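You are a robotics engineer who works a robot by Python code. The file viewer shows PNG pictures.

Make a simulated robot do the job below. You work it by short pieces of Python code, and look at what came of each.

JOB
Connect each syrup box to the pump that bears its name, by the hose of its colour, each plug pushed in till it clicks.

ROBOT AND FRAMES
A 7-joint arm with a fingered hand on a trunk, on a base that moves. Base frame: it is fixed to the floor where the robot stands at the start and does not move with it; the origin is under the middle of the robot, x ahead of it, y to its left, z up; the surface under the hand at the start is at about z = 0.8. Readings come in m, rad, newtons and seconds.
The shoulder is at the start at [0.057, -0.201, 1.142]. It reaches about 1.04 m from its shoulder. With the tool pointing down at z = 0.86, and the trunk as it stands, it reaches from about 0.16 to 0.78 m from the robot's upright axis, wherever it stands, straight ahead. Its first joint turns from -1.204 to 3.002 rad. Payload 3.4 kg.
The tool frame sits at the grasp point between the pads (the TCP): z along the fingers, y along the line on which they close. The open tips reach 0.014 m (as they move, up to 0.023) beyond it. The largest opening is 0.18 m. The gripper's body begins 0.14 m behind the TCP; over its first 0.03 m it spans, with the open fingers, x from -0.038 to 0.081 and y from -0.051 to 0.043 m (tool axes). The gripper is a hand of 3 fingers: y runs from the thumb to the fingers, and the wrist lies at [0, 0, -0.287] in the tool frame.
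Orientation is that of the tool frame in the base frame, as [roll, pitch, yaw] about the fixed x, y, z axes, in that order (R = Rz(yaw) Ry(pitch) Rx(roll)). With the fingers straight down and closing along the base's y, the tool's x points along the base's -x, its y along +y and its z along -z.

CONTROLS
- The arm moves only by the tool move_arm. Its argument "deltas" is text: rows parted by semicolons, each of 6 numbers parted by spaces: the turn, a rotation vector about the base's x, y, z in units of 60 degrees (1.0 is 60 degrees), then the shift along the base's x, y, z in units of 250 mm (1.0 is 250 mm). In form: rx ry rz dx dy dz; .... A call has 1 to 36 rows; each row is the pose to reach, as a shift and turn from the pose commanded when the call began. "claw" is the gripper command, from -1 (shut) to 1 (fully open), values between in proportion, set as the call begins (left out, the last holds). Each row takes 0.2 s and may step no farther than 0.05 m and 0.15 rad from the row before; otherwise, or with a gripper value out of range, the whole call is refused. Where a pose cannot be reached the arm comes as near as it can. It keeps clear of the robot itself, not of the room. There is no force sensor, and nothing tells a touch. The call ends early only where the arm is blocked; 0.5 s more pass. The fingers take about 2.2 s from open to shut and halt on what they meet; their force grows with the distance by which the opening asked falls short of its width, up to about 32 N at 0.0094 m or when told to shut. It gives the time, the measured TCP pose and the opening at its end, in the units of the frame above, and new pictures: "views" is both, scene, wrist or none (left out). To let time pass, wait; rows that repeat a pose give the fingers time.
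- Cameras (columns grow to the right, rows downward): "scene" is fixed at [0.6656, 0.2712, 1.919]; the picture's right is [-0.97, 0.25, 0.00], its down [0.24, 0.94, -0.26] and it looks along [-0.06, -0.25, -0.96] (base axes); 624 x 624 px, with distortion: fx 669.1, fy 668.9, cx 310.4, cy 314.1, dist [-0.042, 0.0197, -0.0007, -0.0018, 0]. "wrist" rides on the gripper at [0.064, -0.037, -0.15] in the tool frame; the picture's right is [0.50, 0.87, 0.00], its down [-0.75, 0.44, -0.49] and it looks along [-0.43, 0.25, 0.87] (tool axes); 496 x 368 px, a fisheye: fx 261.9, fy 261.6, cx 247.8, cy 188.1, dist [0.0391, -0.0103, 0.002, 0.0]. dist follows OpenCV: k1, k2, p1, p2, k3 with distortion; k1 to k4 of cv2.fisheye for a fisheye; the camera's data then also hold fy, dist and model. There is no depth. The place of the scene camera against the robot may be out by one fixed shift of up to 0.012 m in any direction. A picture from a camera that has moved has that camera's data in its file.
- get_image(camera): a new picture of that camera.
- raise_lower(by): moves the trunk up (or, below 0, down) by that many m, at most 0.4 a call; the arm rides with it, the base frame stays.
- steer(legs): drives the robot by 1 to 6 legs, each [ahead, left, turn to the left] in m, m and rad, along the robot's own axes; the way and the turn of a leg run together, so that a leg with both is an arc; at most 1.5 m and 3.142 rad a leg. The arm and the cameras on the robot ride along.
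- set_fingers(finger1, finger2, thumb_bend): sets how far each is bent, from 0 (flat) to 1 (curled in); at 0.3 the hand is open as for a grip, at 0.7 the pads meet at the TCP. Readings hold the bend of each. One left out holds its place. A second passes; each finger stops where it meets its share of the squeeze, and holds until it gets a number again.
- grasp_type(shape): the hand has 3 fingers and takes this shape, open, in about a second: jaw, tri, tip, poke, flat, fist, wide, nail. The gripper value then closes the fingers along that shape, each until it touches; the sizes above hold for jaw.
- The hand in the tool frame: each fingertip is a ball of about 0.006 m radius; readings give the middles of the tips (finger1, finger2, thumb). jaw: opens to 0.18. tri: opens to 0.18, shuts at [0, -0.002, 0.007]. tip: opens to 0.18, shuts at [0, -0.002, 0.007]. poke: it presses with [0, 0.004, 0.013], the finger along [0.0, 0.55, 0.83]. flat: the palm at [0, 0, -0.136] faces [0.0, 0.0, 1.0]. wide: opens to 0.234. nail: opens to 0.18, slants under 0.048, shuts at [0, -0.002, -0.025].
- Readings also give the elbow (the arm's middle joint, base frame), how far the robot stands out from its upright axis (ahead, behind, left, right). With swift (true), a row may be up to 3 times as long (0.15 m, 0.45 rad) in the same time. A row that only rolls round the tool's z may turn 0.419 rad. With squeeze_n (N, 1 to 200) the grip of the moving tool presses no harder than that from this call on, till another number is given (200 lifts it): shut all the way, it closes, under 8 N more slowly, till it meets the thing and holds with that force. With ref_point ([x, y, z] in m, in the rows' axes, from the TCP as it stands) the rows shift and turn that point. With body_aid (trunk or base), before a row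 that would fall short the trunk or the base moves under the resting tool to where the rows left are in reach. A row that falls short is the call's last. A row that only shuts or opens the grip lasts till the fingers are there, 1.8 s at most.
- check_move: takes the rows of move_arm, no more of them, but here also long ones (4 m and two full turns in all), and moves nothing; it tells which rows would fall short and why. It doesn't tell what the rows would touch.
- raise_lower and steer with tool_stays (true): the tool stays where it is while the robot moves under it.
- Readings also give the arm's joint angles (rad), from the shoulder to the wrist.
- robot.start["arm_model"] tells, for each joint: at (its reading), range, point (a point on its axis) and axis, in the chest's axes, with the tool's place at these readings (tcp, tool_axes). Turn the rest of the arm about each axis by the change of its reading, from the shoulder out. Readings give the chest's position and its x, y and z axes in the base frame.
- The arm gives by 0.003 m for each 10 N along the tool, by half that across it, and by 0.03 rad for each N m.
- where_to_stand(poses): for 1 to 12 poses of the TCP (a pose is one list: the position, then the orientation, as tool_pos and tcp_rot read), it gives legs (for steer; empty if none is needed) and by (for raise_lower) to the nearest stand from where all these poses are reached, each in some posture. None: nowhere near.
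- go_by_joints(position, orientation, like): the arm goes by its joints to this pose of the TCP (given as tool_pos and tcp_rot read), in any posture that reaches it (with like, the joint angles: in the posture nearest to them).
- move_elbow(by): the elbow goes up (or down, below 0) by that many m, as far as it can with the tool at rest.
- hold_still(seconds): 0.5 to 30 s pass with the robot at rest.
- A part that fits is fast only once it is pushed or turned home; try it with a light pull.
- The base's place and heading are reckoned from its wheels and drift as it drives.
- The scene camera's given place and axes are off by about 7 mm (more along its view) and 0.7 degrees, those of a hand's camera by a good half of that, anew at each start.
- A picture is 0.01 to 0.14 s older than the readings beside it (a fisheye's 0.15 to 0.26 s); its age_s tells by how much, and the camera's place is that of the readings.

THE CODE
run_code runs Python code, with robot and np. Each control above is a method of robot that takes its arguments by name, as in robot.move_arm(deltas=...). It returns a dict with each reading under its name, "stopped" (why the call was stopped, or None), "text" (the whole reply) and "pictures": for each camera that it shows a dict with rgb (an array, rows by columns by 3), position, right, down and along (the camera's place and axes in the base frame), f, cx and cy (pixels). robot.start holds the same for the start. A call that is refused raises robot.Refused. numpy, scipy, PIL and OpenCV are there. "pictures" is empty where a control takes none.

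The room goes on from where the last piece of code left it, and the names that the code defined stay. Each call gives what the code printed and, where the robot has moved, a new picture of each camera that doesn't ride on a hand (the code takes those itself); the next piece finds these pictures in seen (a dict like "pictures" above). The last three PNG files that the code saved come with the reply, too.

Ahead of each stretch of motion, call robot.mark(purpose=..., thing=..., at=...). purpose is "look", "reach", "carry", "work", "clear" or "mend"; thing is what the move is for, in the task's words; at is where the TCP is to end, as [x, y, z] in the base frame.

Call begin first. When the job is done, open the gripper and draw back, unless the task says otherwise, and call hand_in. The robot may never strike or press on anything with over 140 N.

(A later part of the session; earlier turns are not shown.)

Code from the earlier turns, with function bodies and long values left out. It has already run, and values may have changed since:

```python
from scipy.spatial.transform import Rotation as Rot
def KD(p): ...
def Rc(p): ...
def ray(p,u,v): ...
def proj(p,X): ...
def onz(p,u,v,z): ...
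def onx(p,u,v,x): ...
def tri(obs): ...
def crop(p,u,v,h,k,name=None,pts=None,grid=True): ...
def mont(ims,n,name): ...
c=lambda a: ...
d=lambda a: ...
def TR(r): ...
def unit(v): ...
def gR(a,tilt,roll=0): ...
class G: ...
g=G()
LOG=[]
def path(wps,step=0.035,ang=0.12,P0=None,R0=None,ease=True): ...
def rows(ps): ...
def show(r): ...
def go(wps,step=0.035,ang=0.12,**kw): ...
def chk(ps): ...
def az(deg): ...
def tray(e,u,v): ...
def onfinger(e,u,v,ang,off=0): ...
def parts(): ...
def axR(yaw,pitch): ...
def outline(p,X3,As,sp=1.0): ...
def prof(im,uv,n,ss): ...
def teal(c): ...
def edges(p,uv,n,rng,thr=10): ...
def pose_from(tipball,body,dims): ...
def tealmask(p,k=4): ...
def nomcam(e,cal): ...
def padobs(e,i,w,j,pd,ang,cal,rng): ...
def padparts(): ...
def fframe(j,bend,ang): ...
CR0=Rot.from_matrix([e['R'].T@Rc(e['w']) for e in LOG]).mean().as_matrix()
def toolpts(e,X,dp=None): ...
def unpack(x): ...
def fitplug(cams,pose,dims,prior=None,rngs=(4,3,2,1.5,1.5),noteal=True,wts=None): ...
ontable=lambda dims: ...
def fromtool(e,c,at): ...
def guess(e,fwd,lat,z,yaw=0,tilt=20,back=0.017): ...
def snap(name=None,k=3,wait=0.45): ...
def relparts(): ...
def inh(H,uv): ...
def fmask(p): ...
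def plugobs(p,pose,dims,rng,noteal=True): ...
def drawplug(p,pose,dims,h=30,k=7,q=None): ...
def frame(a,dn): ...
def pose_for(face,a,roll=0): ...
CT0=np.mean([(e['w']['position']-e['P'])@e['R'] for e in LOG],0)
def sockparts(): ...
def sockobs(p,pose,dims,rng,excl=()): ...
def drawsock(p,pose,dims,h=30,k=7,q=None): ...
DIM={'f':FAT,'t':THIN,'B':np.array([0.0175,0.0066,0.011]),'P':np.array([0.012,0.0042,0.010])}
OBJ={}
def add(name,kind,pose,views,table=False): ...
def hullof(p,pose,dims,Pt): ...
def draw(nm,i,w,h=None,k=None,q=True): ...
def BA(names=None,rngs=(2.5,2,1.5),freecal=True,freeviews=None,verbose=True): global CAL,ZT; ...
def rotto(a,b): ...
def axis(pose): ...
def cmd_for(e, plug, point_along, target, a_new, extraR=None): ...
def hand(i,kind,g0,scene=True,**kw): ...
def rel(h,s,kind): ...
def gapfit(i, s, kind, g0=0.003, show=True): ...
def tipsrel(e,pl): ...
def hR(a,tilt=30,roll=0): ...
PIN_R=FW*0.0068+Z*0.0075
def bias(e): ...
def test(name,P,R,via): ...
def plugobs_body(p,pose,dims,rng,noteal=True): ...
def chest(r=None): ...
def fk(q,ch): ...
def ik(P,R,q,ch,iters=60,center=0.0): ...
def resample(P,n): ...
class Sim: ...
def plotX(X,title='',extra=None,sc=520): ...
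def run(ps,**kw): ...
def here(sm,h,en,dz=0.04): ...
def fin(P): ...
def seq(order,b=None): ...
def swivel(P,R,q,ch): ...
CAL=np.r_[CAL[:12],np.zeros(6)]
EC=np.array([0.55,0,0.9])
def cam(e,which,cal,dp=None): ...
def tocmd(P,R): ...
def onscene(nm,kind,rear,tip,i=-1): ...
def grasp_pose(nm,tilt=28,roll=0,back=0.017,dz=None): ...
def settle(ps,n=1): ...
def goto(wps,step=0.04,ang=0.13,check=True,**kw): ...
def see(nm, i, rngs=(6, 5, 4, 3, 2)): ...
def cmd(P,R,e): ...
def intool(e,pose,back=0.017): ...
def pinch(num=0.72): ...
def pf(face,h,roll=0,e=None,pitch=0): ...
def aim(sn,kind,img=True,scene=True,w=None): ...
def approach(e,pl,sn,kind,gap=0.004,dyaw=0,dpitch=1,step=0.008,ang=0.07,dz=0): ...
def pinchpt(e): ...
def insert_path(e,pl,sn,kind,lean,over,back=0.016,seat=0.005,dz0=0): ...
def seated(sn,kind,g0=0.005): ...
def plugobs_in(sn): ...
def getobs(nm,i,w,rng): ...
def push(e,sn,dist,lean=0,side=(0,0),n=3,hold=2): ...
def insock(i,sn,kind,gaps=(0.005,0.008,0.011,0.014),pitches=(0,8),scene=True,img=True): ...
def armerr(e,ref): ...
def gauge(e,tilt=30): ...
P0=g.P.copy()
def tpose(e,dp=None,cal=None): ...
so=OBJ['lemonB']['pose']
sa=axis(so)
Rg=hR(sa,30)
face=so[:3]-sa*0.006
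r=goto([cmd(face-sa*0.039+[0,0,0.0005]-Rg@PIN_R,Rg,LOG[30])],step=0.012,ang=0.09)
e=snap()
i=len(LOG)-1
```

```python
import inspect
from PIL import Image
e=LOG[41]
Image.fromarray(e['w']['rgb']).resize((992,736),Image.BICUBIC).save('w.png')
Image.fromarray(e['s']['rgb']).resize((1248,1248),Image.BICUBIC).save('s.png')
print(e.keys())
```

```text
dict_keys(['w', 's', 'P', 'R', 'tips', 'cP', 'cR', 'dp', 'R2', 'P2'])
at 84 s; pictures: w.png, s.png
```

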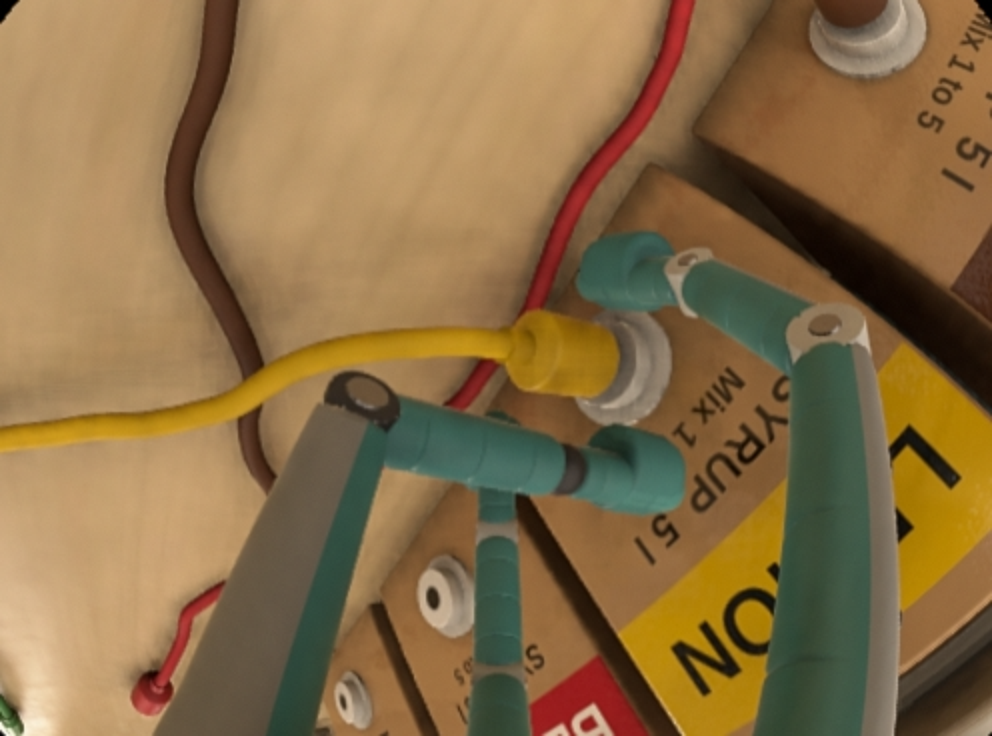

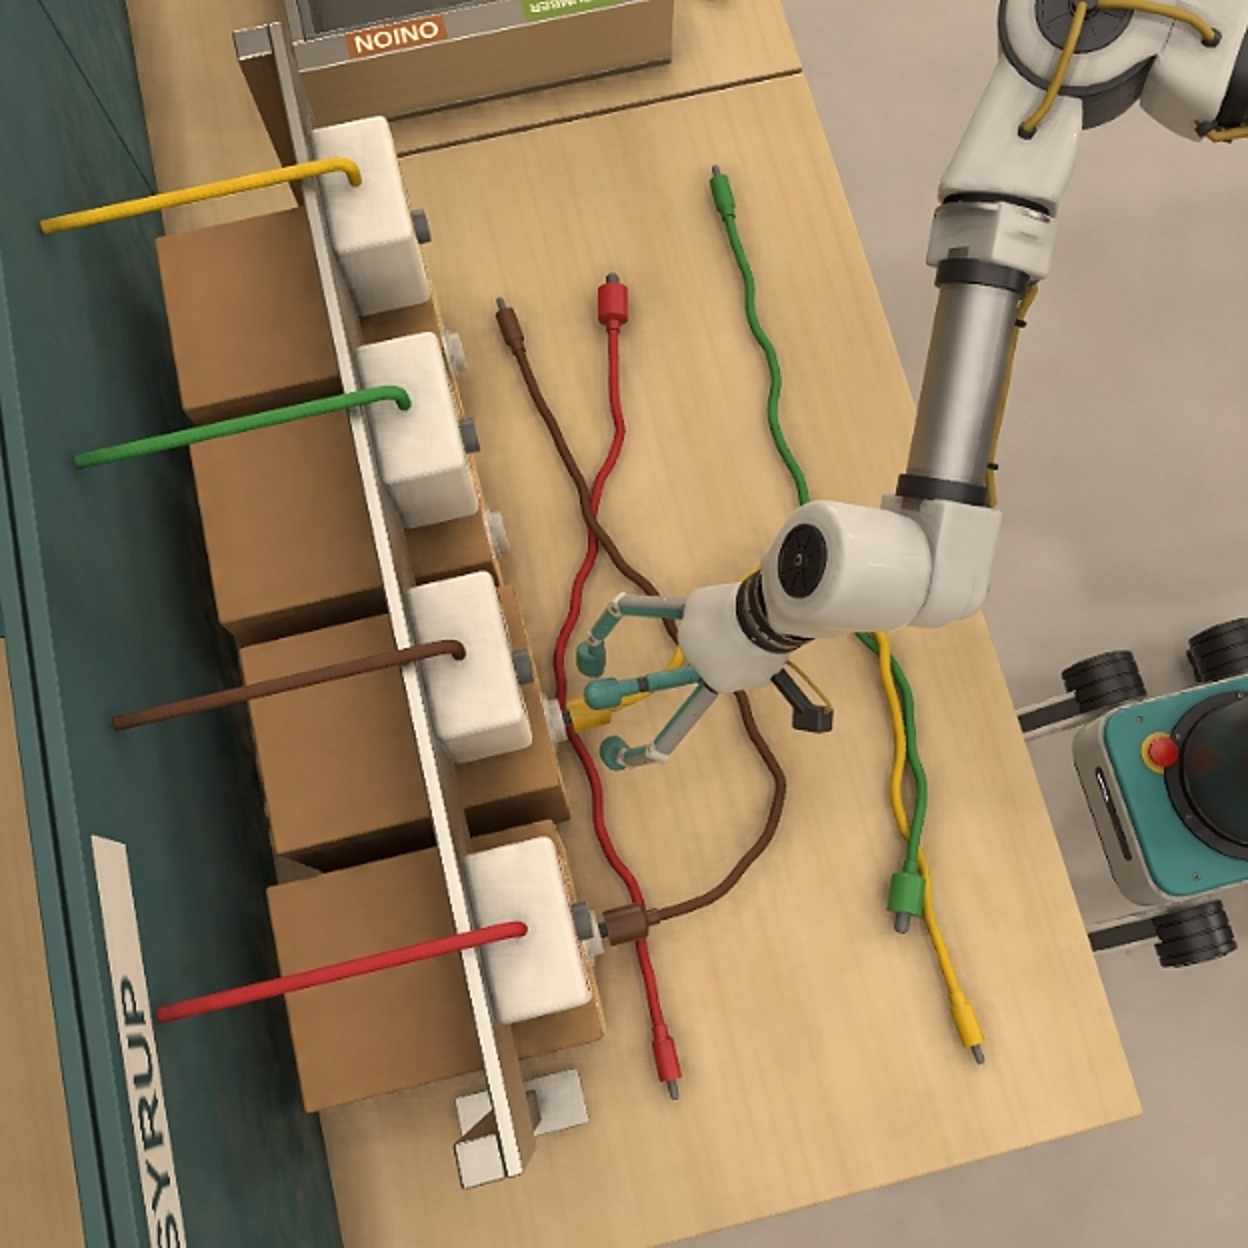

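```python
robot.mark(purpose='work',thing='yellow hose plug into LEMON box',at=[0.628,0.055,0.853])
run([(g.P+[-0.002,0.0015,0.001],g.R)])
pinch(0.685)
e=snap();
push(e,'lemonB',0.016,n=4,hold=2)
e=snap('w.png',2);i=len(LOG)-1
insock(i,'lemonB','f',gaps=(0.001,0.004,0.007),pitches=(0,4));print(armerr(e,30),gauge(e))
```

```text
t 84.4 P [0.6101 0.0554 0.8539] err mm [-0.26   -1.5888  1.4137] rot err [-0.0001  0.0013  0.0003] stop None 
  bend [0.57, 0.57, 1.0] tips [[0.0308, 0.0173, 0.0077], [-0.0319, 0.0185, 0.008], [-0.0002, 0.0538, -0.038]] w 0.0508 
  q [1.468, 0.74, -1.902, 1.831, 0.803, -1.042, 1.395] elbow [0.2443, -0.2151, 1.2098]
t 85.7 P [0.6112 0.0556 0.8546] err mm [ 0.84   -1.3888  2.1137] rot err [-0.0001 -0.0007  0.0003] stop None 
  bend [0.67, 0.68, 1.0] tips [[0.0108, 0.0051, 0.0076], [-0.0092, 0.0049, 0.0078], [-0.0002, 0.0538, -0.038]] w 0.0526 
  q [1.468, 0.742, -1.902, 1.831, 0.801, -1.044, 1.396] elbow [0.2443, -0.2151, 1.2098]
snap 42 cam in tool [ 0.0636 -0.0368 -0.15  ]
t 87.5 P [0.6179 0.0548 0.8541] err mm [-8.4599 -2.2652  1.6115] rot err [-0.0021  0.0133  0.0013] stop None 
  bend [0.67, 0.68, 1.0] tips [[0.0123, 0.0035, 0.0082], [-0.0099, 0.0032, 0.0092], [-0.0002, 0.0538, -0.038]] w 0.0542 
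  q [1.466, 0.719, -1.894, 1.785, 0.84, -1.035, 1.361] elbow [0.2506, -0.2097, 1.2092]
snap 43 cam in tool [ 0.0637 -0.0379 -0.1504]
score 71
face [-6.5 -0.3  0.1] pin ball [ 4.6 -0.2  1.1] tip gap -10.5 yaw,pitch [0.7 5.2]
tips in plug frame mm [[-34.4, 14.5, 3.1], [-34.6, -7.7, 2.2], [-7.1, 1.9, 65.7]] radial [14.8  8.  65.7]
in tool: fwd 0.0184 lat 0.0020 z 0.0182 | yaw -0.8 tilt 23.6
[-7.7 -0.1  1. ] -9.6
at 87 s; pictures: scene, w.png, a.png
```

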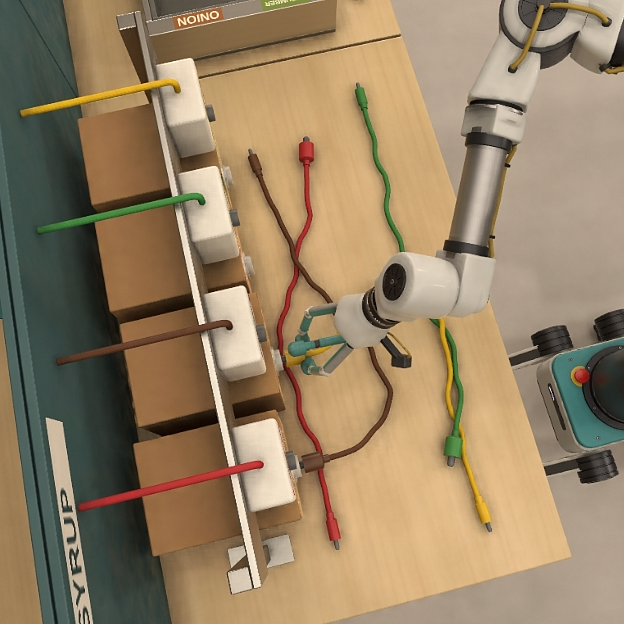

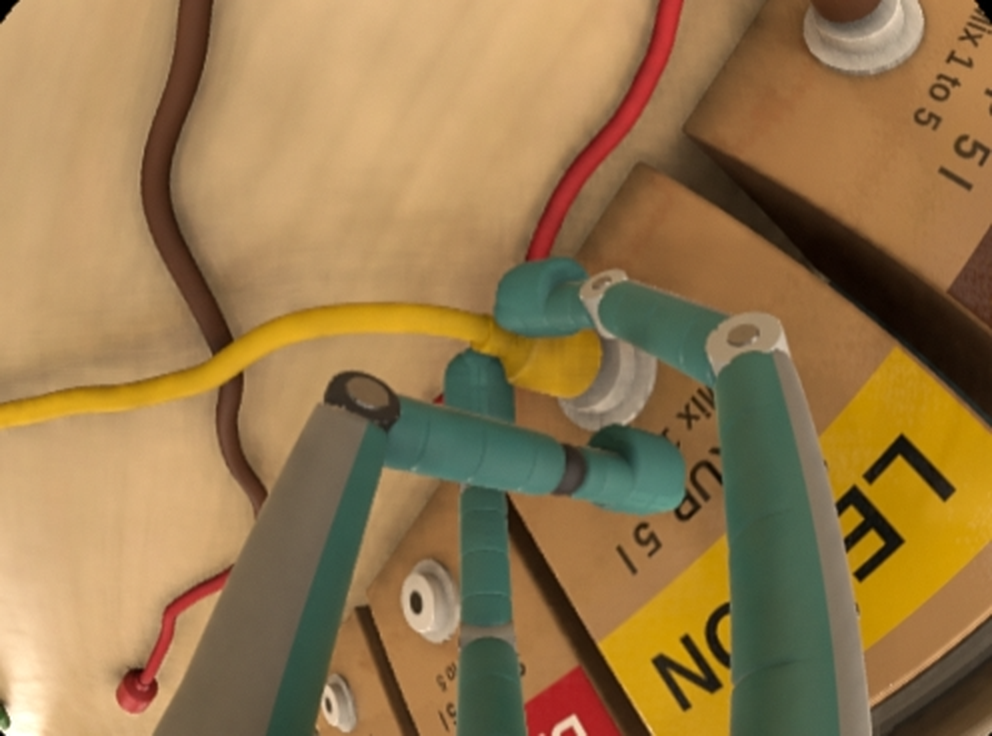

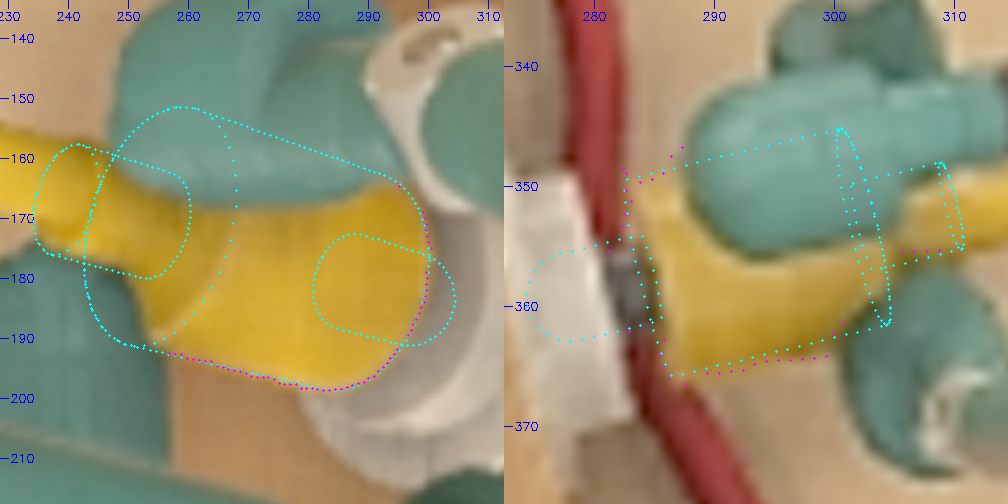

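```python
push(e,'lemonB',0.0,side=(-0.0015,0.0035),n=2,hold=2)
e=snap('w.png',2);i=len(LOG)-1
insock(i,'lemonB','f',gaps=(0.001,0.004,0.007),pitches=(0,4));print(armerr(e,30),gauge(e))
```

```text
t 88.4 P [0.618  0.0542 0.8533] err mm [-8.3599 -1.3652 -2.6885] rot err [-0.0001  0.0183  0.0023] stop None 
  bend [0.65, 0.67, 1.0] tips [[0.0146, 0.0086, 0.0099], [-0.0096, 0.0062, 0.0091], [-0.0002, 0.0538, -0.038]] w 0.0515 
  q [1.47, 0.719, -1.892, 1.784, 0.848, -1.035, 1.353] elbow [0.2512, -0.2096, 1.2112]
snap 44 cam in tool [ 0.0638 -0.0353 -0.1508]
score 72
face [-5.   0.3  1.1] pin ball [ 6.1 -0.1  1.2] tip gap -12.1 yaw,pitch [-2.4  0.1]
tips in plug frame mm [[-32.2, 12.6, -2.1], [-33.8, -11.7, -2.5], [-14.7, -1.4, 61.6]] radial [12.7 12.  61.6]
in tool: fwd 0.0225 lat -0.0014 z 0.0151 | yaw 2.3 tilt 28.4
[-8.4 -0.4 -4.5] -23.7
at 88 s; pictures: scene, w.png, a.png
```

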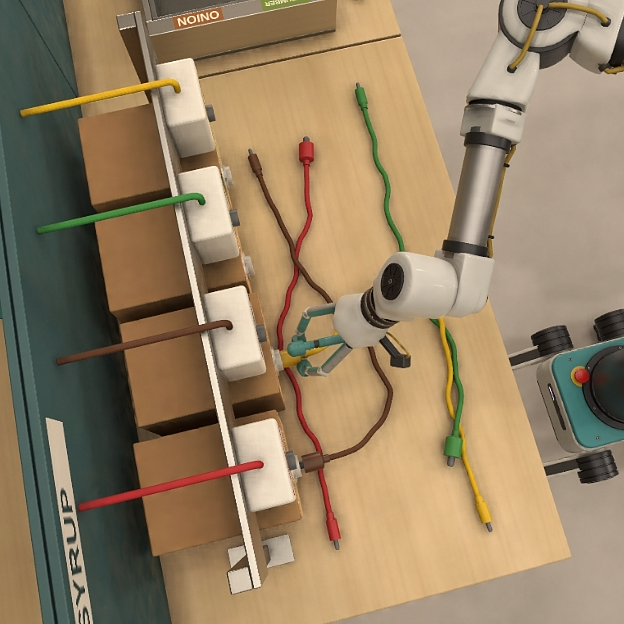

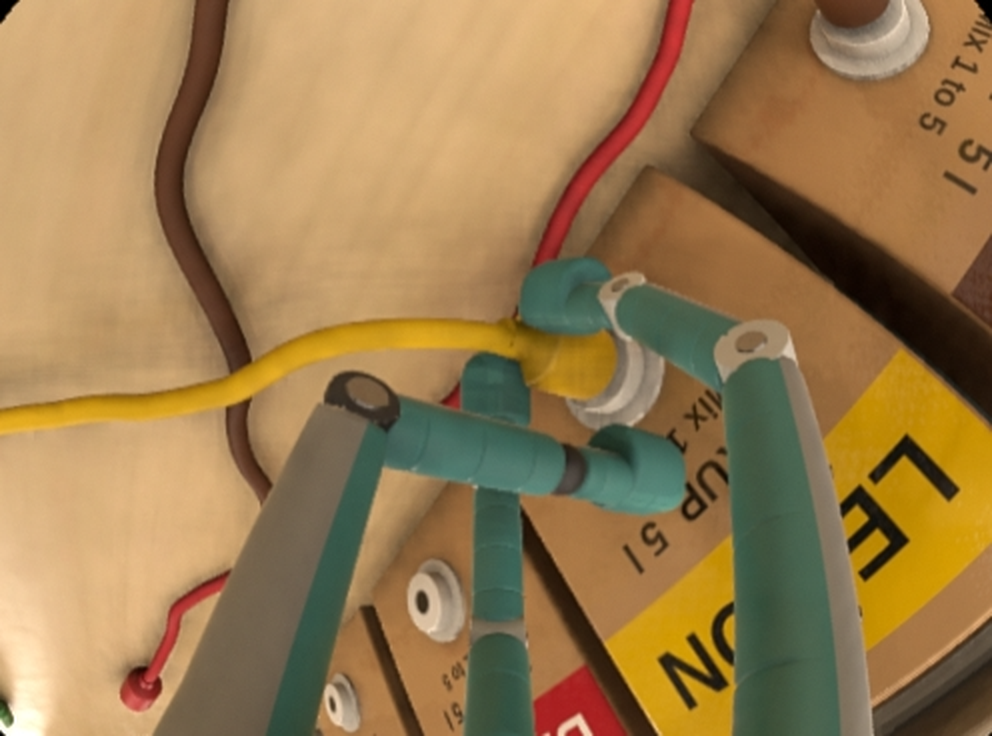

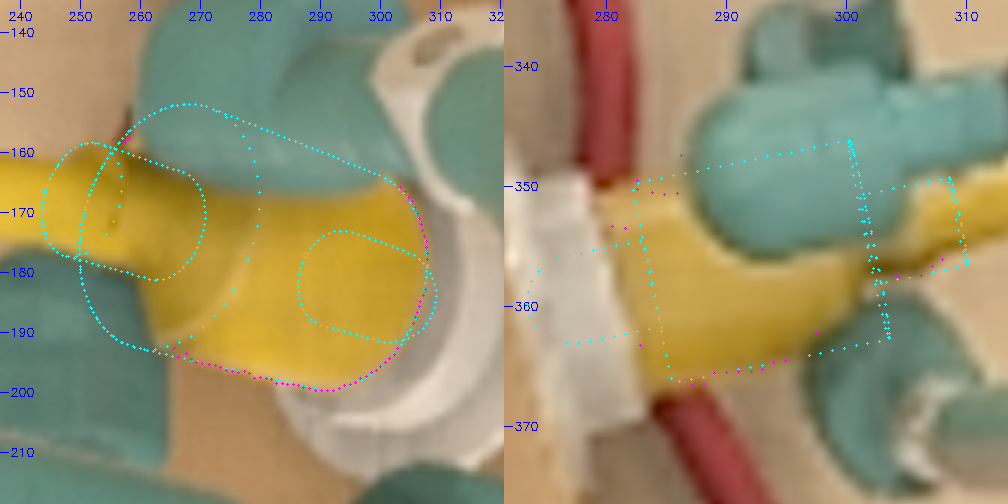

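```python
r=robot.get_image(camera='wrist');print({k:v for k,v in r.items() if k!='pictures'})
if 'tool_pos' in r: g.last=r
e=snap('w.png',2);i=len(LOG)-1
insock(i,'lemonB','f',gaps=(0.0,0.001),pitches=(0,2));print(armerr(e,30),gauge(e))
```

```text
{'stopped': None, 'text': 'taken', 'taken': ''}
snap 45 cam in tool [ 0.0638 -0.0353 -0.1508]
score 71
face [-5.   0.4  1.1] pin ball [ 6.1 -0.   1. ] tip gap -12.1 yaw,pitch [-2.1 -0.2]
tips in plug frame mm [[-32.1, 12.7, -2.2], [-33.8, -11.6, -2.6], [-15.0, -1.4, 61.5]] radial [12.9 11.9 61.6]
in tool: fwd 0.0225 lat -0.0014 z 0.0150 | yaw 2.0 tilt 28.8
[-8.3 -0.4 -4.5] -23.7
at 88 s; pictures: w.png, a.png
```

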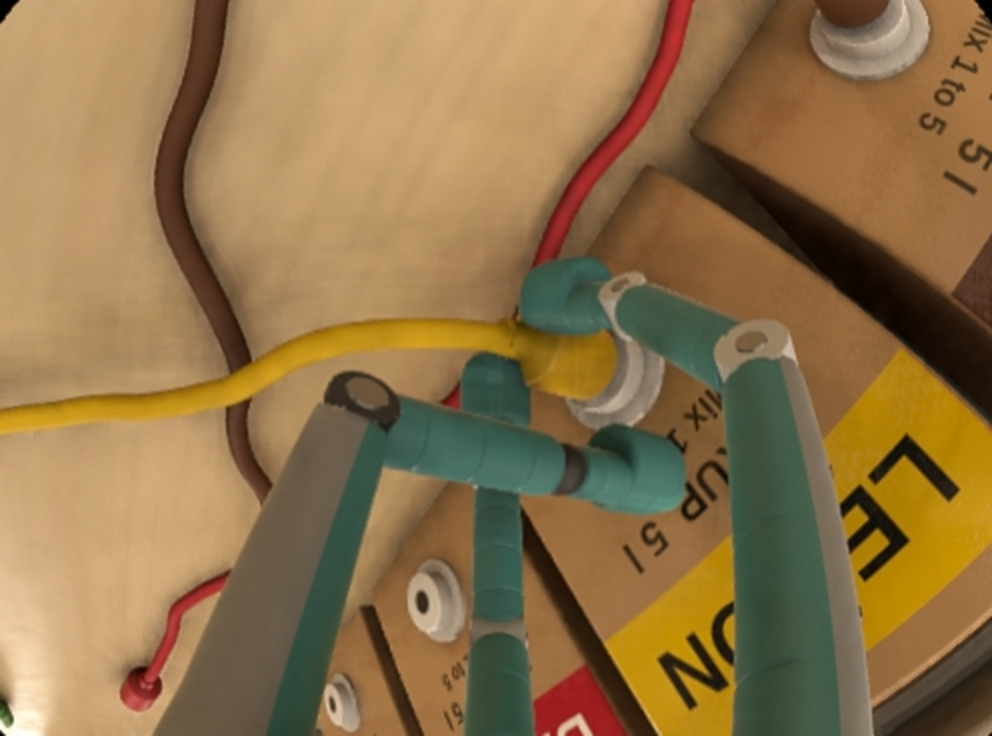

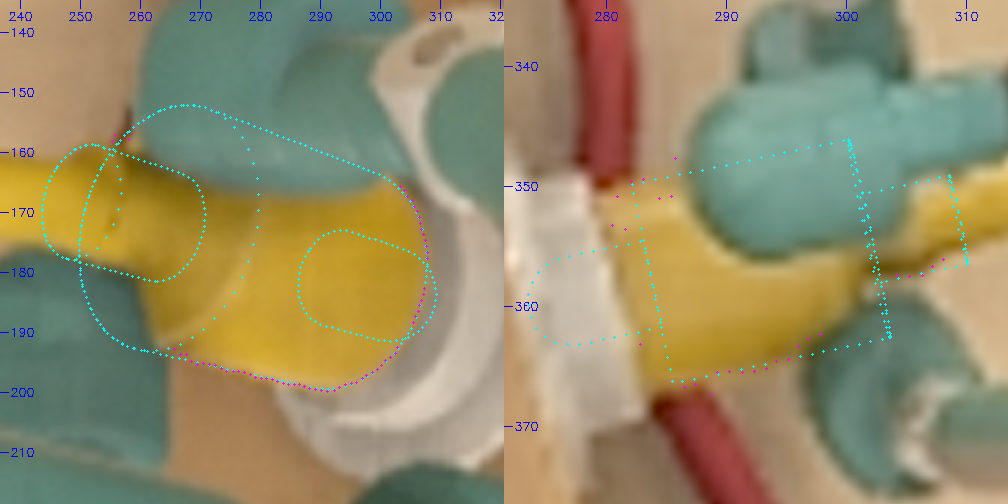

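```python
g.last=robot.hold_still(seconds=0.5);show(g.last)
e=snap('w.png',2);i=len(LOG)-1
insock(i,'lemonB','f',gaps=(0.0,0.002,0.005),pitches=(0,2));print(armerr(e,30),gauge(e))
```

```text
t 88.9 P [0.618  0.0541 0.8533] err mm [-8.3599 -1.4652 -2.6885] rot err [-0.0001  0.0173  0.0023] stop None 
  bend [0.65, 0.67, 1.0] tips [[0.0146, 0.0086, 0.0099], [-0.0096, 0.0062, 0.0091], [-0.0002, 0.0538, -0.038]] w 0.0515 
  q [1.47, 0.721, -1.892, 1.785, 0.848, -1.035, 1.353] elbow [0.2512, -0.2096, 1.2112]
snap 46 cam in tool [ 0.0638 -0.0351 -0.1508]
score 49
face [-1.6 -0.   0.8] pin ball [ 9.5 -0.5  0.2] tip gap -15.5 yaw,pitch [-2.5 -3. ]
tips in plug frame mm [[-35.2, 12.7, -3.2], [-36.6, -11.6, -3.6], [-21.2, -1.2, 61.4]] radial [13.1 12.1 61.4]
in tool: fwd 0.0252 lat -0.0011 z 0.0165 | yaw 2.4 tilt 31.7
[-8.  -0.4 -3.9] -23.7
at 89 s; pictures: scene, w.png, a.png
```

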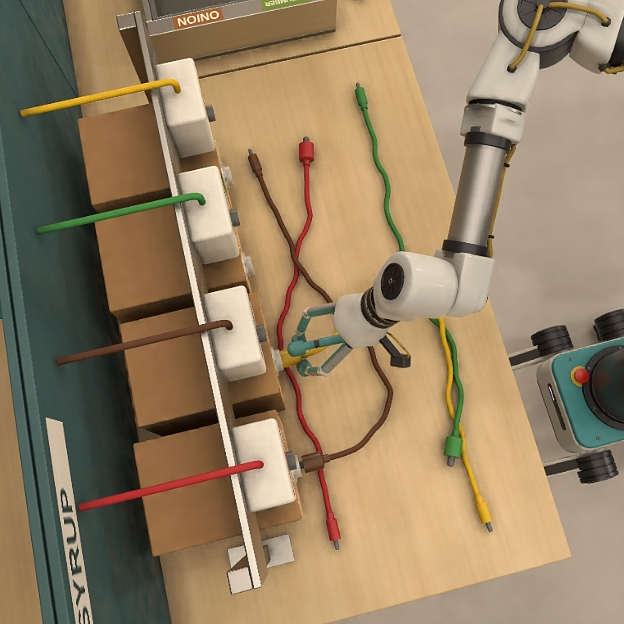

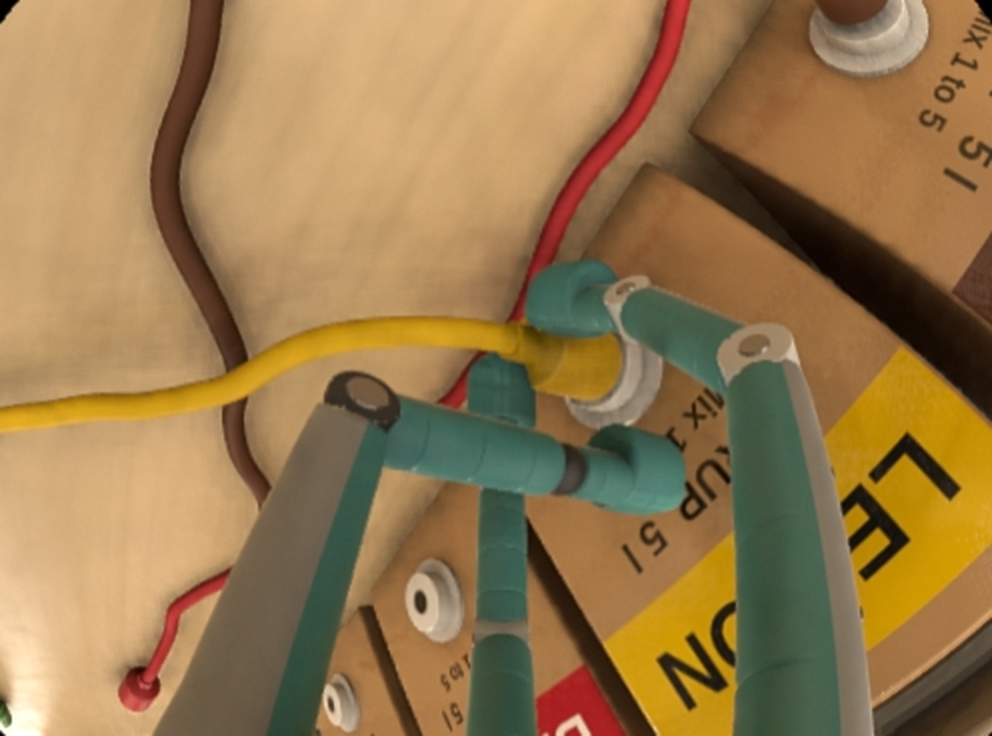

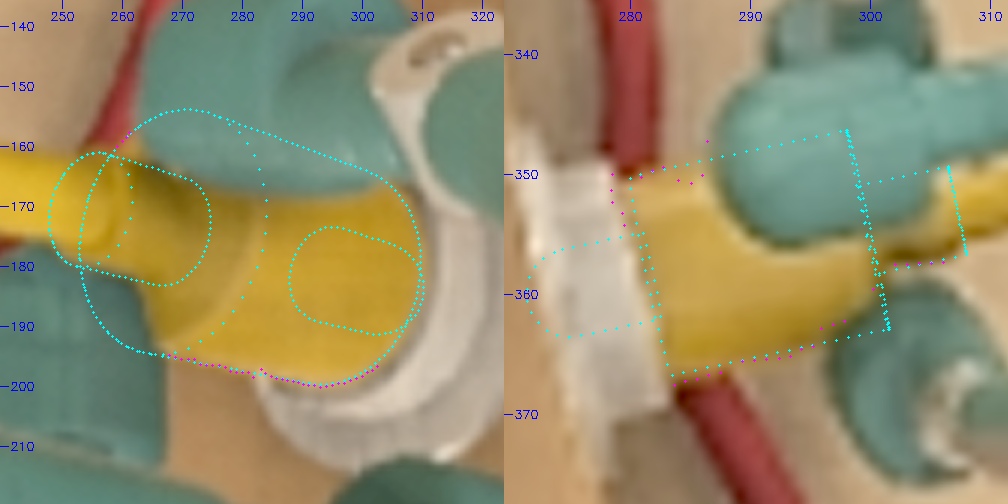

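```python
robot.mark(purpose='work',thing='light pull on yellow plug in LEMON box',at=[0.617,0.055,0.854])
pinch(0.72)
push(e,'lemonB',-0.009,side=(0,-0.001),n=3,hold=2)
e=snap('w.png',2);i=len(LOG)-1
def gapview(sn,i=-1,h=14,k=18):
    e=LOG[i];p=cam(e,'s',CAL);so=OBJ[sn]['pose'];u,v=proj(p,so[:3]-axis(so)*0.008).ravel()
    q=cam(e,'w',CAL);u2,v2=proj(q,so[:3]-axis(so)*0.008).ravel()
    mont([crop(p,u,v,h*2,k//2),crop(q,u2,v2,h*3,k//3)],2,'a.png')
gapview('lemonB');print(armerr(e,30),gauge(e))
```

```text
t 89.8 P [0.6274 0.0548 0.8563] err mm [ 1.0401 -0.7652  0.3115] rot err [0.0009 0.0033 0.0023] stop None 
  bend [0.69, 0.69, 1.0] tips [[0.0098, -0.0008, 0.0071], [-0.0117, -0.0009, 0.0066], [-0.0002, 0.0538, -0.038]] w 0.056 
  q [1.471, 0.719, -1.888, 1.777, 0.836, -1.028, 1.356] elbow [0.2531, -0.2088, 1.211]
t 91.0 P [0.6204 0.054  0.8555] err mm [ 3.04   -1.5222  0.5128] rot err [-0.0021 -0.0017  0.0033] stop None 
  bend [0.68, 0.68, 1.0] tips [[0.01, 0.0042, 0.0077], [-0.0114, 0.0035, 0.0073], [-0.0002, 0.0538, -0.038]] w 0.053 
  q [1.464, 0.733, -1.887, 1.806, 0.813, -1.04, 1.374] elbow [0.2466, -0.2131, 1.21]
snap 47 cam in tool [ 0.0644 -0.0354 -0.1518]
[ 3.  -1.1  0.1] -12.6
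at 91 s; pictures: scene, w.png, a.png
```

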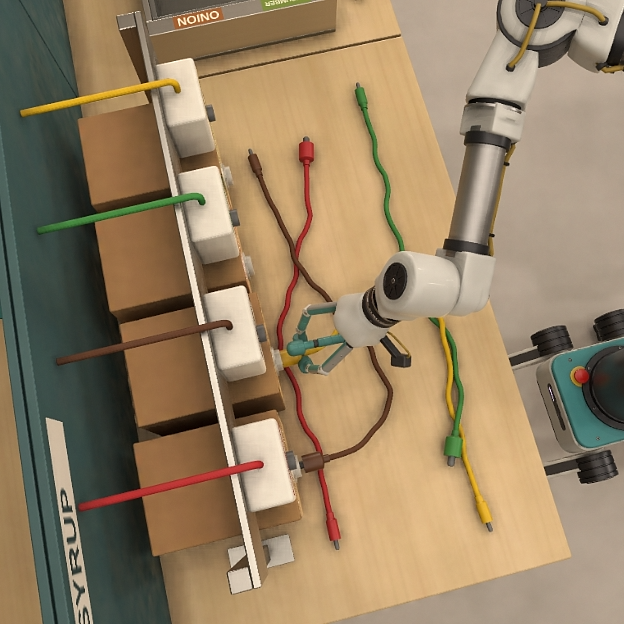

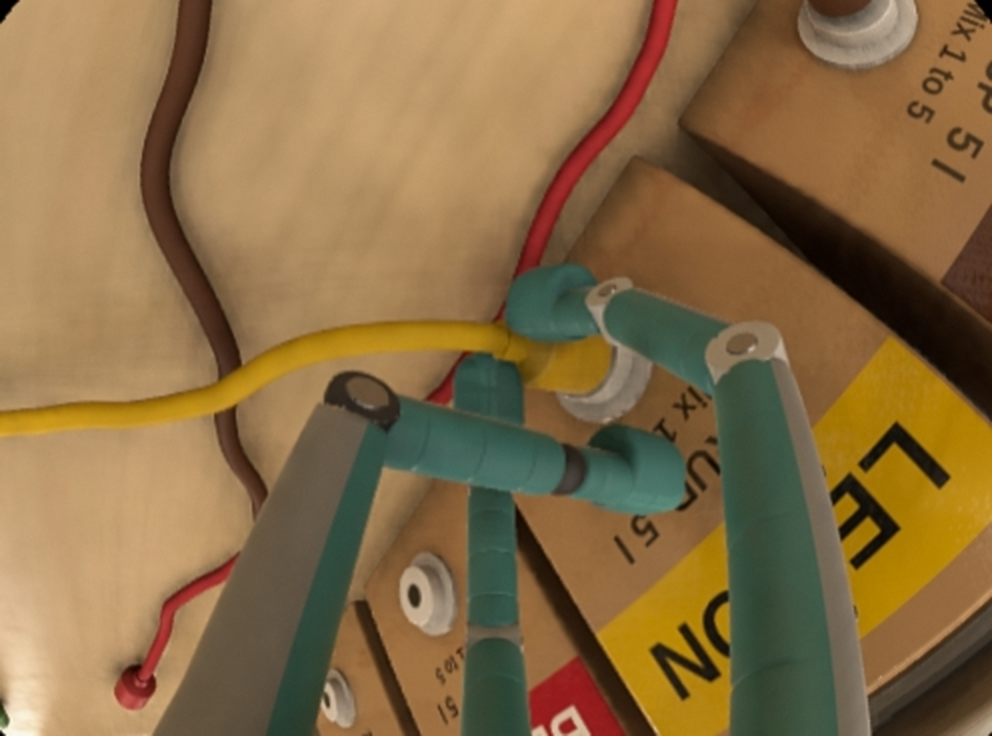

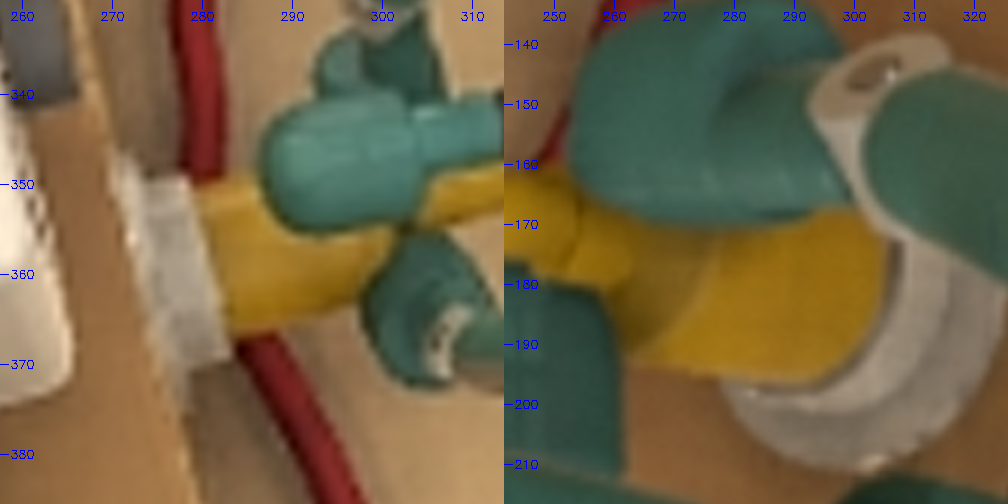

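```python
print(OBJ['colaB']['pose'],OBJ['lemonB']['pose'])
so=OBJ['colaB']['pose'];p=cam(LOG[47],'s',CAL)
pp,_=fitplug([p],np.r_[so[:3]-[0.005,0,0],0,0],DIM['f'],prior=lambda x:np.r_[(x[2]-so[2])/0.0003,x[4]/0.02],rngs=(3,2,1.5,1.5))
print(pp,np.degrees(pp[3:]))
add('bfin','f',pp,[(47,'s')]);rel('bfin','colaB','f')
mont([draw('bfin',47,'s',21,12),draw('colaB',47,'s',21,12,q=False)],2,'a.png')
for k in (41,42,43,44,46,47): print(k,LOG[k]['cP'].round(4),tpose(LOG[k])[0].round(4),pinchpt(LOG[k]).round(4))
```

```text
[ 0.682   0.2212  0.8485 -0.0255  0.0001] [0.6704 0.0502 0.8486 0.0048 0.0001]
fit [0.6754 0.2217 0.8485] [0.8278 0.2438] n [80] rms 0.9
[0.6754 0.2217 0.8485 0.0144 0.0043] [0.8278 0.2438]
face [-6.6  0.3 -0. ] pin ball [4.5 0.8 0. ] tip gap -10.5 yaw,pitch [2.3 0.2]
41 [0.6124 0.0555 0.8515] [0.6155 0.0488 0.8531] [0.635  0.0483 0.8551]
42 [0.6104 0.057  0.8525] [0.6143 0.0499 0.8538] [0.6224 0.0507 0.8496]
43 [0.6264 0.0571 0.8525] [0.6221 0.0514 0.8542] [0.6292 0.0526 0.8482]
44 [0.6264 0.0556 0.856 ] [0.6214 0.0496 0.8522] [0.6324 0.0521 0.8474]
46 [0.6264 0.0556 0.856 ] [0.6218 0.0496 0.8528] [0.6328 0.0521 0.848 ]
47 [0.6174 0.0555 0.855 ] [0.6238 0.0489 0.8558] [0.6308 0.0482 0.8512]
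at 91 s; pictures: a.png
```

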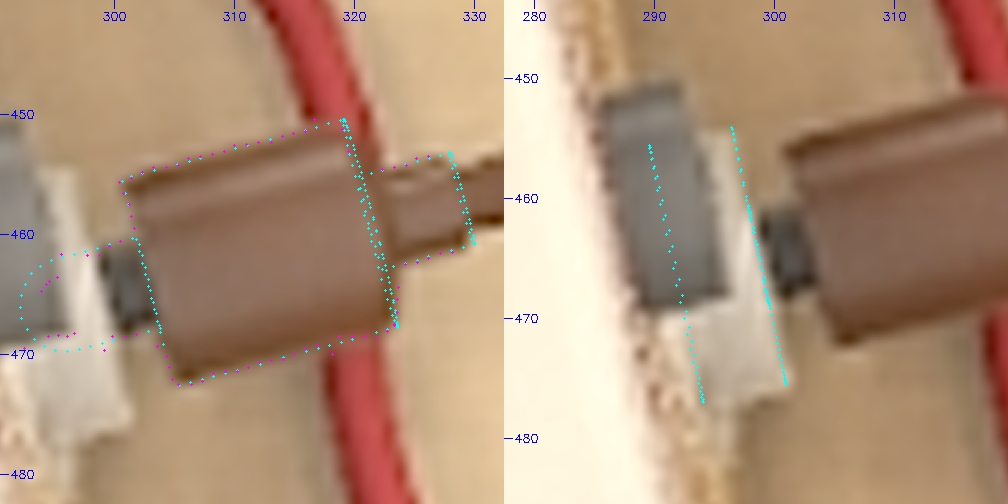

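```python
robot.mark(purpose='clear',thing='yellow hose plug in LEMON box',at=[0.612,0.06,0.895])
pinch(0.585)
robot.mark(purpose='mend',thing='brown hose plug in COLA box, not yet clicked',at=[0.625,0.228,0.854])
R=g.R.copy()
goto([([0.612,0.062,0.892],R),([0.610,0.14,0.905],R),([0.618,0.222,0.892],R),([0.625,0.2286,0.8545],R)],step=0.035)
e=snap('w.png',2);i=len(LOG)-1
pl=insock(i,'colaB','f',gaps=(0.004,0.007),pitches=(-2,3))
def closedpt(e,loc=np.array([0,0.005,0.0077])): return toolpts(e,loc)[0]
print('closed pinch rel socket',((closedpt(e)-OBJ['colaB']['pose'][:3])@axR(*OBJ['colaB']['pose'][3:])*1000).round(1))
```

```text
t 92.1 P [0.6162 0.0554 0.8563] err mm [-1.16   -0.1222  1.3128] rot err [-0.0001  0.0003  0.0003] stop None 
  bend [0.58, 0.58, 1.0] tips [[0.0294, 0.0173, 0.0083], [-0.0296, 0.0164, 0.008], [-0.0002, 0.0538, -0.038]] w 0.0501 
  q [1.466, 0.735, -1.888, 1.812, 0.817, -1.042, 1.374] elbow [0.2453, -0.2157, 1.2111]
t 94.3 P [0.6253 0.2274 0.8561] err mm [ 0.3 -1.2  1.6] rot err [0.0009 0.0023 0.0003] stop None 
  bend [0.58, 0.58, 1.0] tips [[0.0294, 0.0173, 0.0083], [-0.0291, 0.017, 0.0066], [-0.0002, 0.0538, -0.038]] w 0.0501 
  q [1.438, 0.354, -1.862, 1.625, 0.843, -1.164, 1.527] elbow [0.3085, -0.0821, 1.1967]
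snap 48 cam in tool [ 0.0645 -0.0372 -0.1504]
score 129
face [-4.4 -0.2 -1. ] pin ball [ 6.7  0.1 -0.9] tip gap -12.7 yaw,pitch [1.2 0.7]
tips in plug frame mm [[-29.8, 32.0, 10.7], [-30.5, -26.5, 12.1], [-19.9, 2.5, 68.9]] radial [33.8 29.1 68.9]
in tool: fwd 0.0231 lat 0.0027 z 0.0237 | yaw 0.4 tilt 28.8
closed pinch rel socket [-45.2   1.5   3.8]
at 94 s; pictures: scene, w.png, a.png
```

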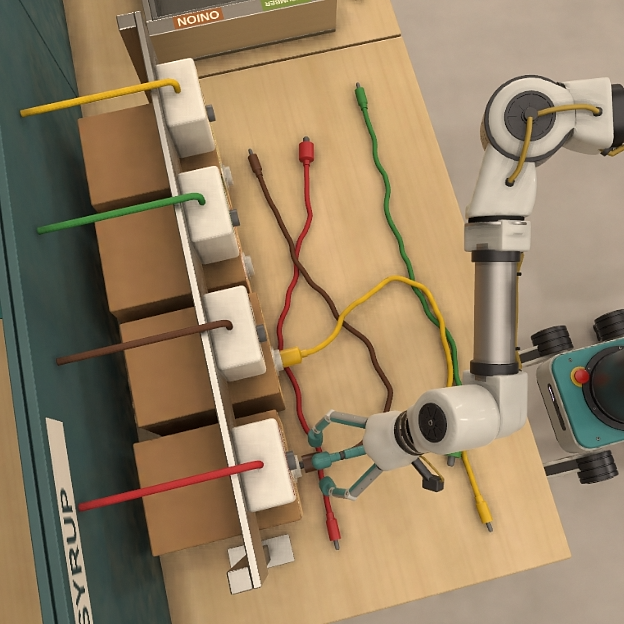

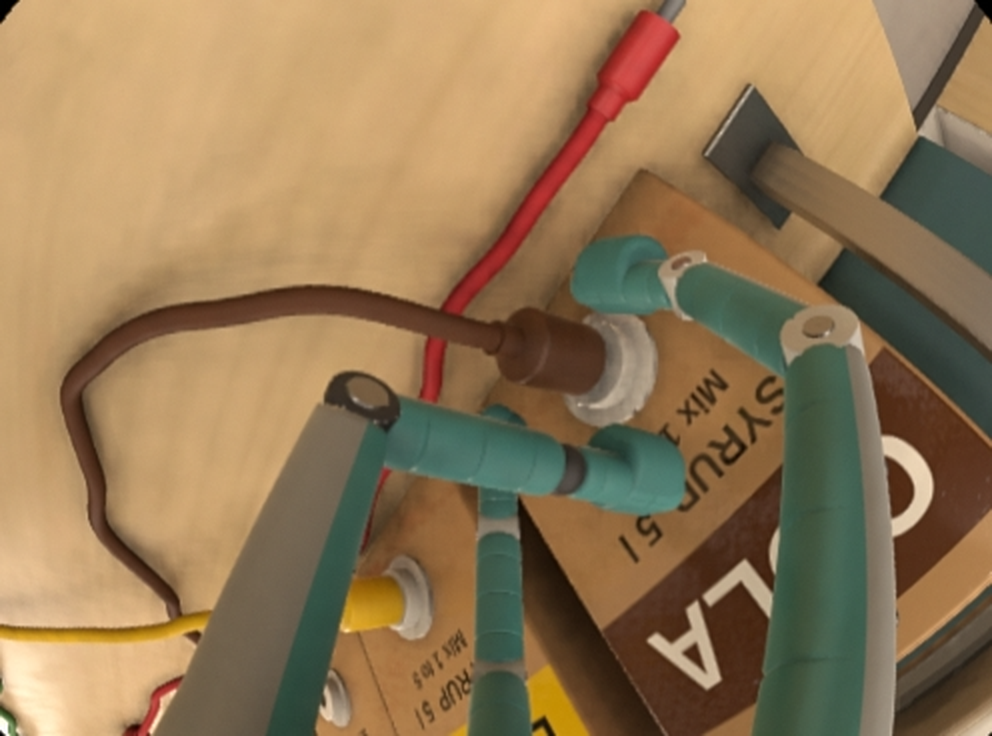

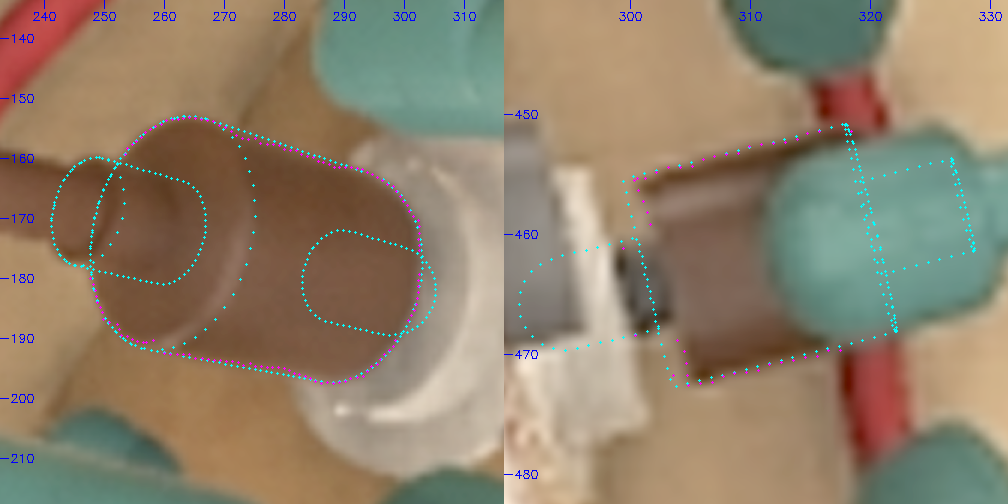

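```python
robot.mark(purpose='work',thing='brown hose plug into COLA box',at=[0.641,0.226,0.856])
pinch(0.69)
def shove(sn,steps,hold=3):
    so=OBJ[sn]['pose'];Rs=axR(*so[3:]);P0=g.P.copy()
    ps=[(P0+Rs@(np.array(s)/1000),g.R) for s in steps]
    return run(ps+[ps[-1]]*hold)
shove('colaB',[(3,-1.5,-2),(7,-1.5,-1.5),(11,-1.5,-0.3),(14,-1.5,0.5),(16,-1.5,1)])
e=snap('w.png',2);gapview('colaB');print(armerr(e,48))
```

```text
t 95.7 P [0.6248 0.2283 0.8565] err mm [-0.2 -0.3  2. ] rot err [ 0.0009 -0.0007  0.0003] stop None 
  bend [0.69, 0.67, 1.0] tips [[0.0081, 0.0053, 0.0081], [-0.0119, 0.0039, 0.0094], [-0.0002, 0.0538, -0.038]] w 0.0521 
  q [1.44, 0.354, -1.861, 1.625, 0.841, -1.166, 1.527] elbow [0.3085, -0.0821, 1.1967]
t 97.8 P [0.6351 0.2265 0.857 ] err mm [-5.8564 -0.1925  1.4979] rot err [-0.0002  0.0123  0.0063] stop None 
  bend [0.69, 0.69, 1.0] tips [[0.0097, -0.0012, 0.0059], [-0.011, -0.0033, 0.0086], [-0.0002, 0.0538, -0.038]] w 0.0555 
  q [1.438, 0.34, -1.852, 1.576, 0.874, -1.147, 1.48] elbow [0.3118, -0.0791, 1.1969]
snap 49 cam in tool [ 0.0637 -0.0369 -0.1505]
[-6.5 -0.9 -1.2]
at 98 s; pictures: scene, w.png, a.png
```

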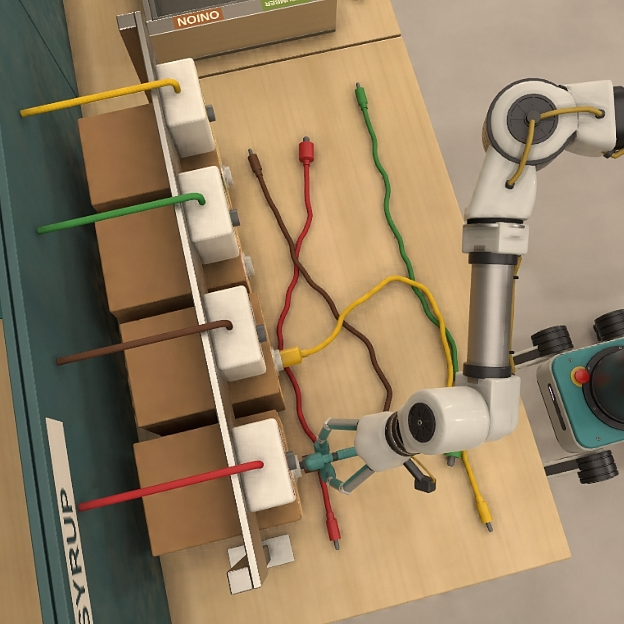

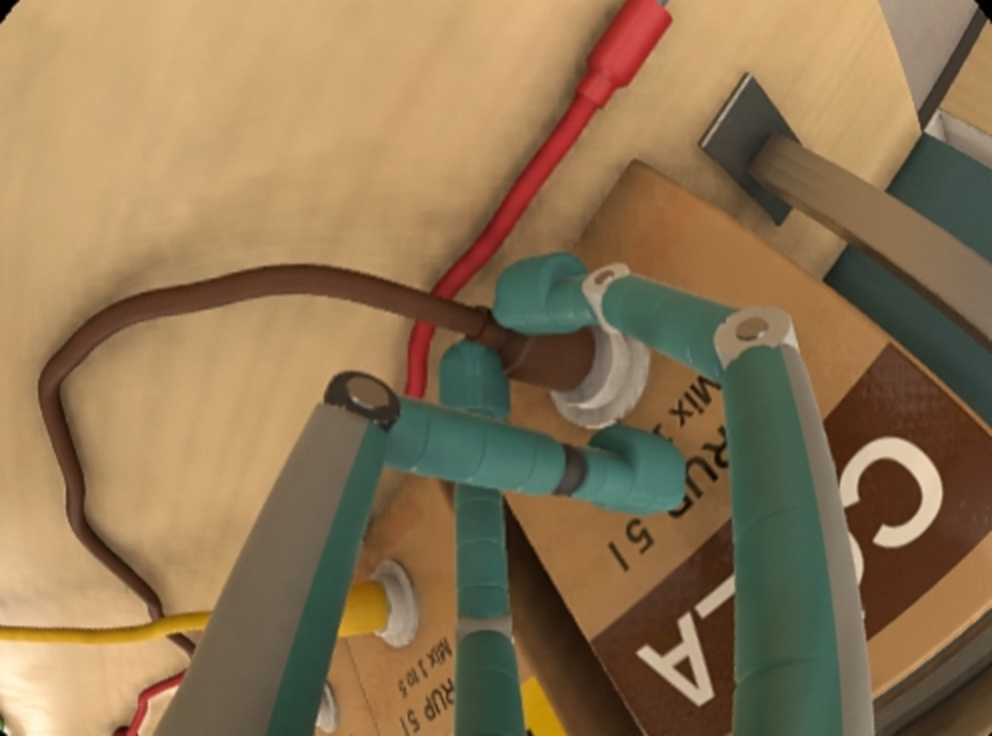

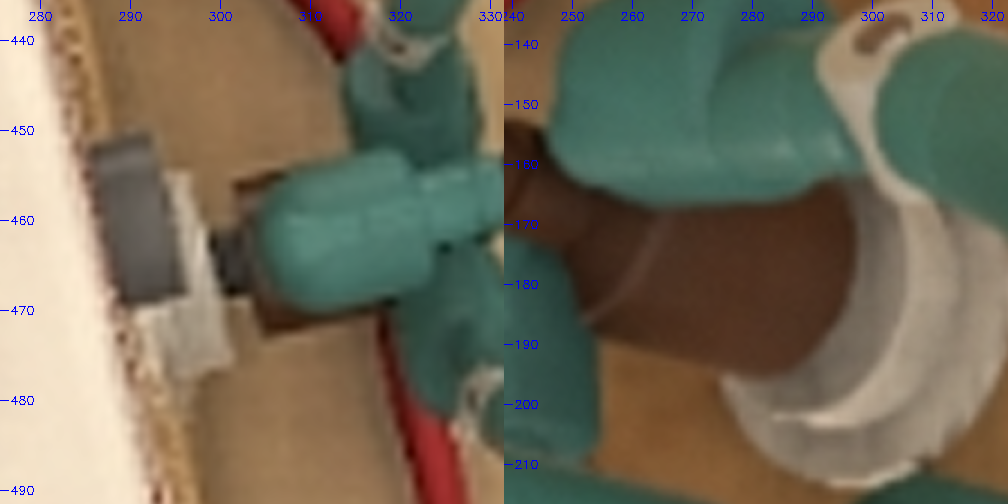

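```python
pl=insock(49,'colaB','f',gaps=(0.004,0.007),pitches=(-2,3,7))
for k in (48,49): print(((pinchpt(LOG[k])-OBJ['colaB']['pose'][:3])@axR(*OBJ['colaB']['pose'][3:])*1000).round(1))
```

```text
score 86
face [-6.6  0.7  0.2] pin ball [4.5 0.4 0.7] tip gap -10.5 yaw,pitch [-1.2  2.2]
tips in plug frame mm [[-36.3, 8.3, 2.2], [-35.8, -12.4, -1.1], [-6.4, -0.1, 66.2]] radial [ 8.6 12.5 66.2]
in tool: fwd 0.0146 lat -0.0004 z 0.0163 | yaw 3.1 tilt 26.7
[-34.8   1.9  10. ]
[-42.7  -0.7  -0.6]
at 98 s; pictures: a.png
```

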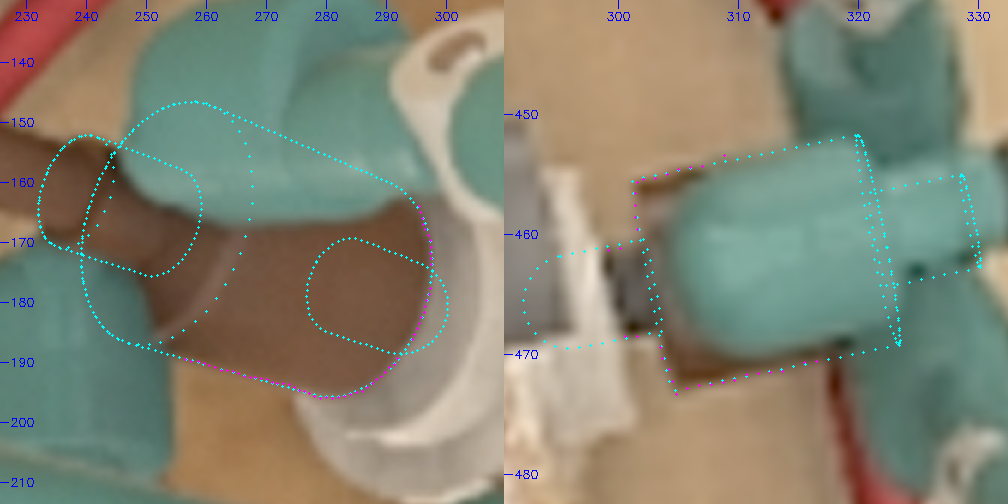

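```python
shove('colaB',[(2,0,1.2),(4,0,2.2),(5,0,3)],hold=3)
e=snap('w.png',2);gapview('colaB');print(armerr(e,48))
```

```text
t 99.0 P [0.6375 0.2289 0.8572] err mm [-8.4544  2.335  -1.3027] rot err [-0.0012  0.0183  0.0073] stop None 
  bend [0.7, 0.7, 1.0] tips [[0.0094, -0.0031, 0.0047], [-0.0119, -0.0058, 0.007], [-0.0002, 0.0538, -0.038]] w 0.0571 
  q [1.44, 0.333, -1.848, 1.56, 0.888, -1.145, 1.466] elbow [0.3139, -0.0762, 1.1976]
snap 50 cam in tool [ 0.0618 -0.037  -0.1511]
[-9.4  0.7 -3.8]
at 99 s; pictures: scene, w.png, a.png
```

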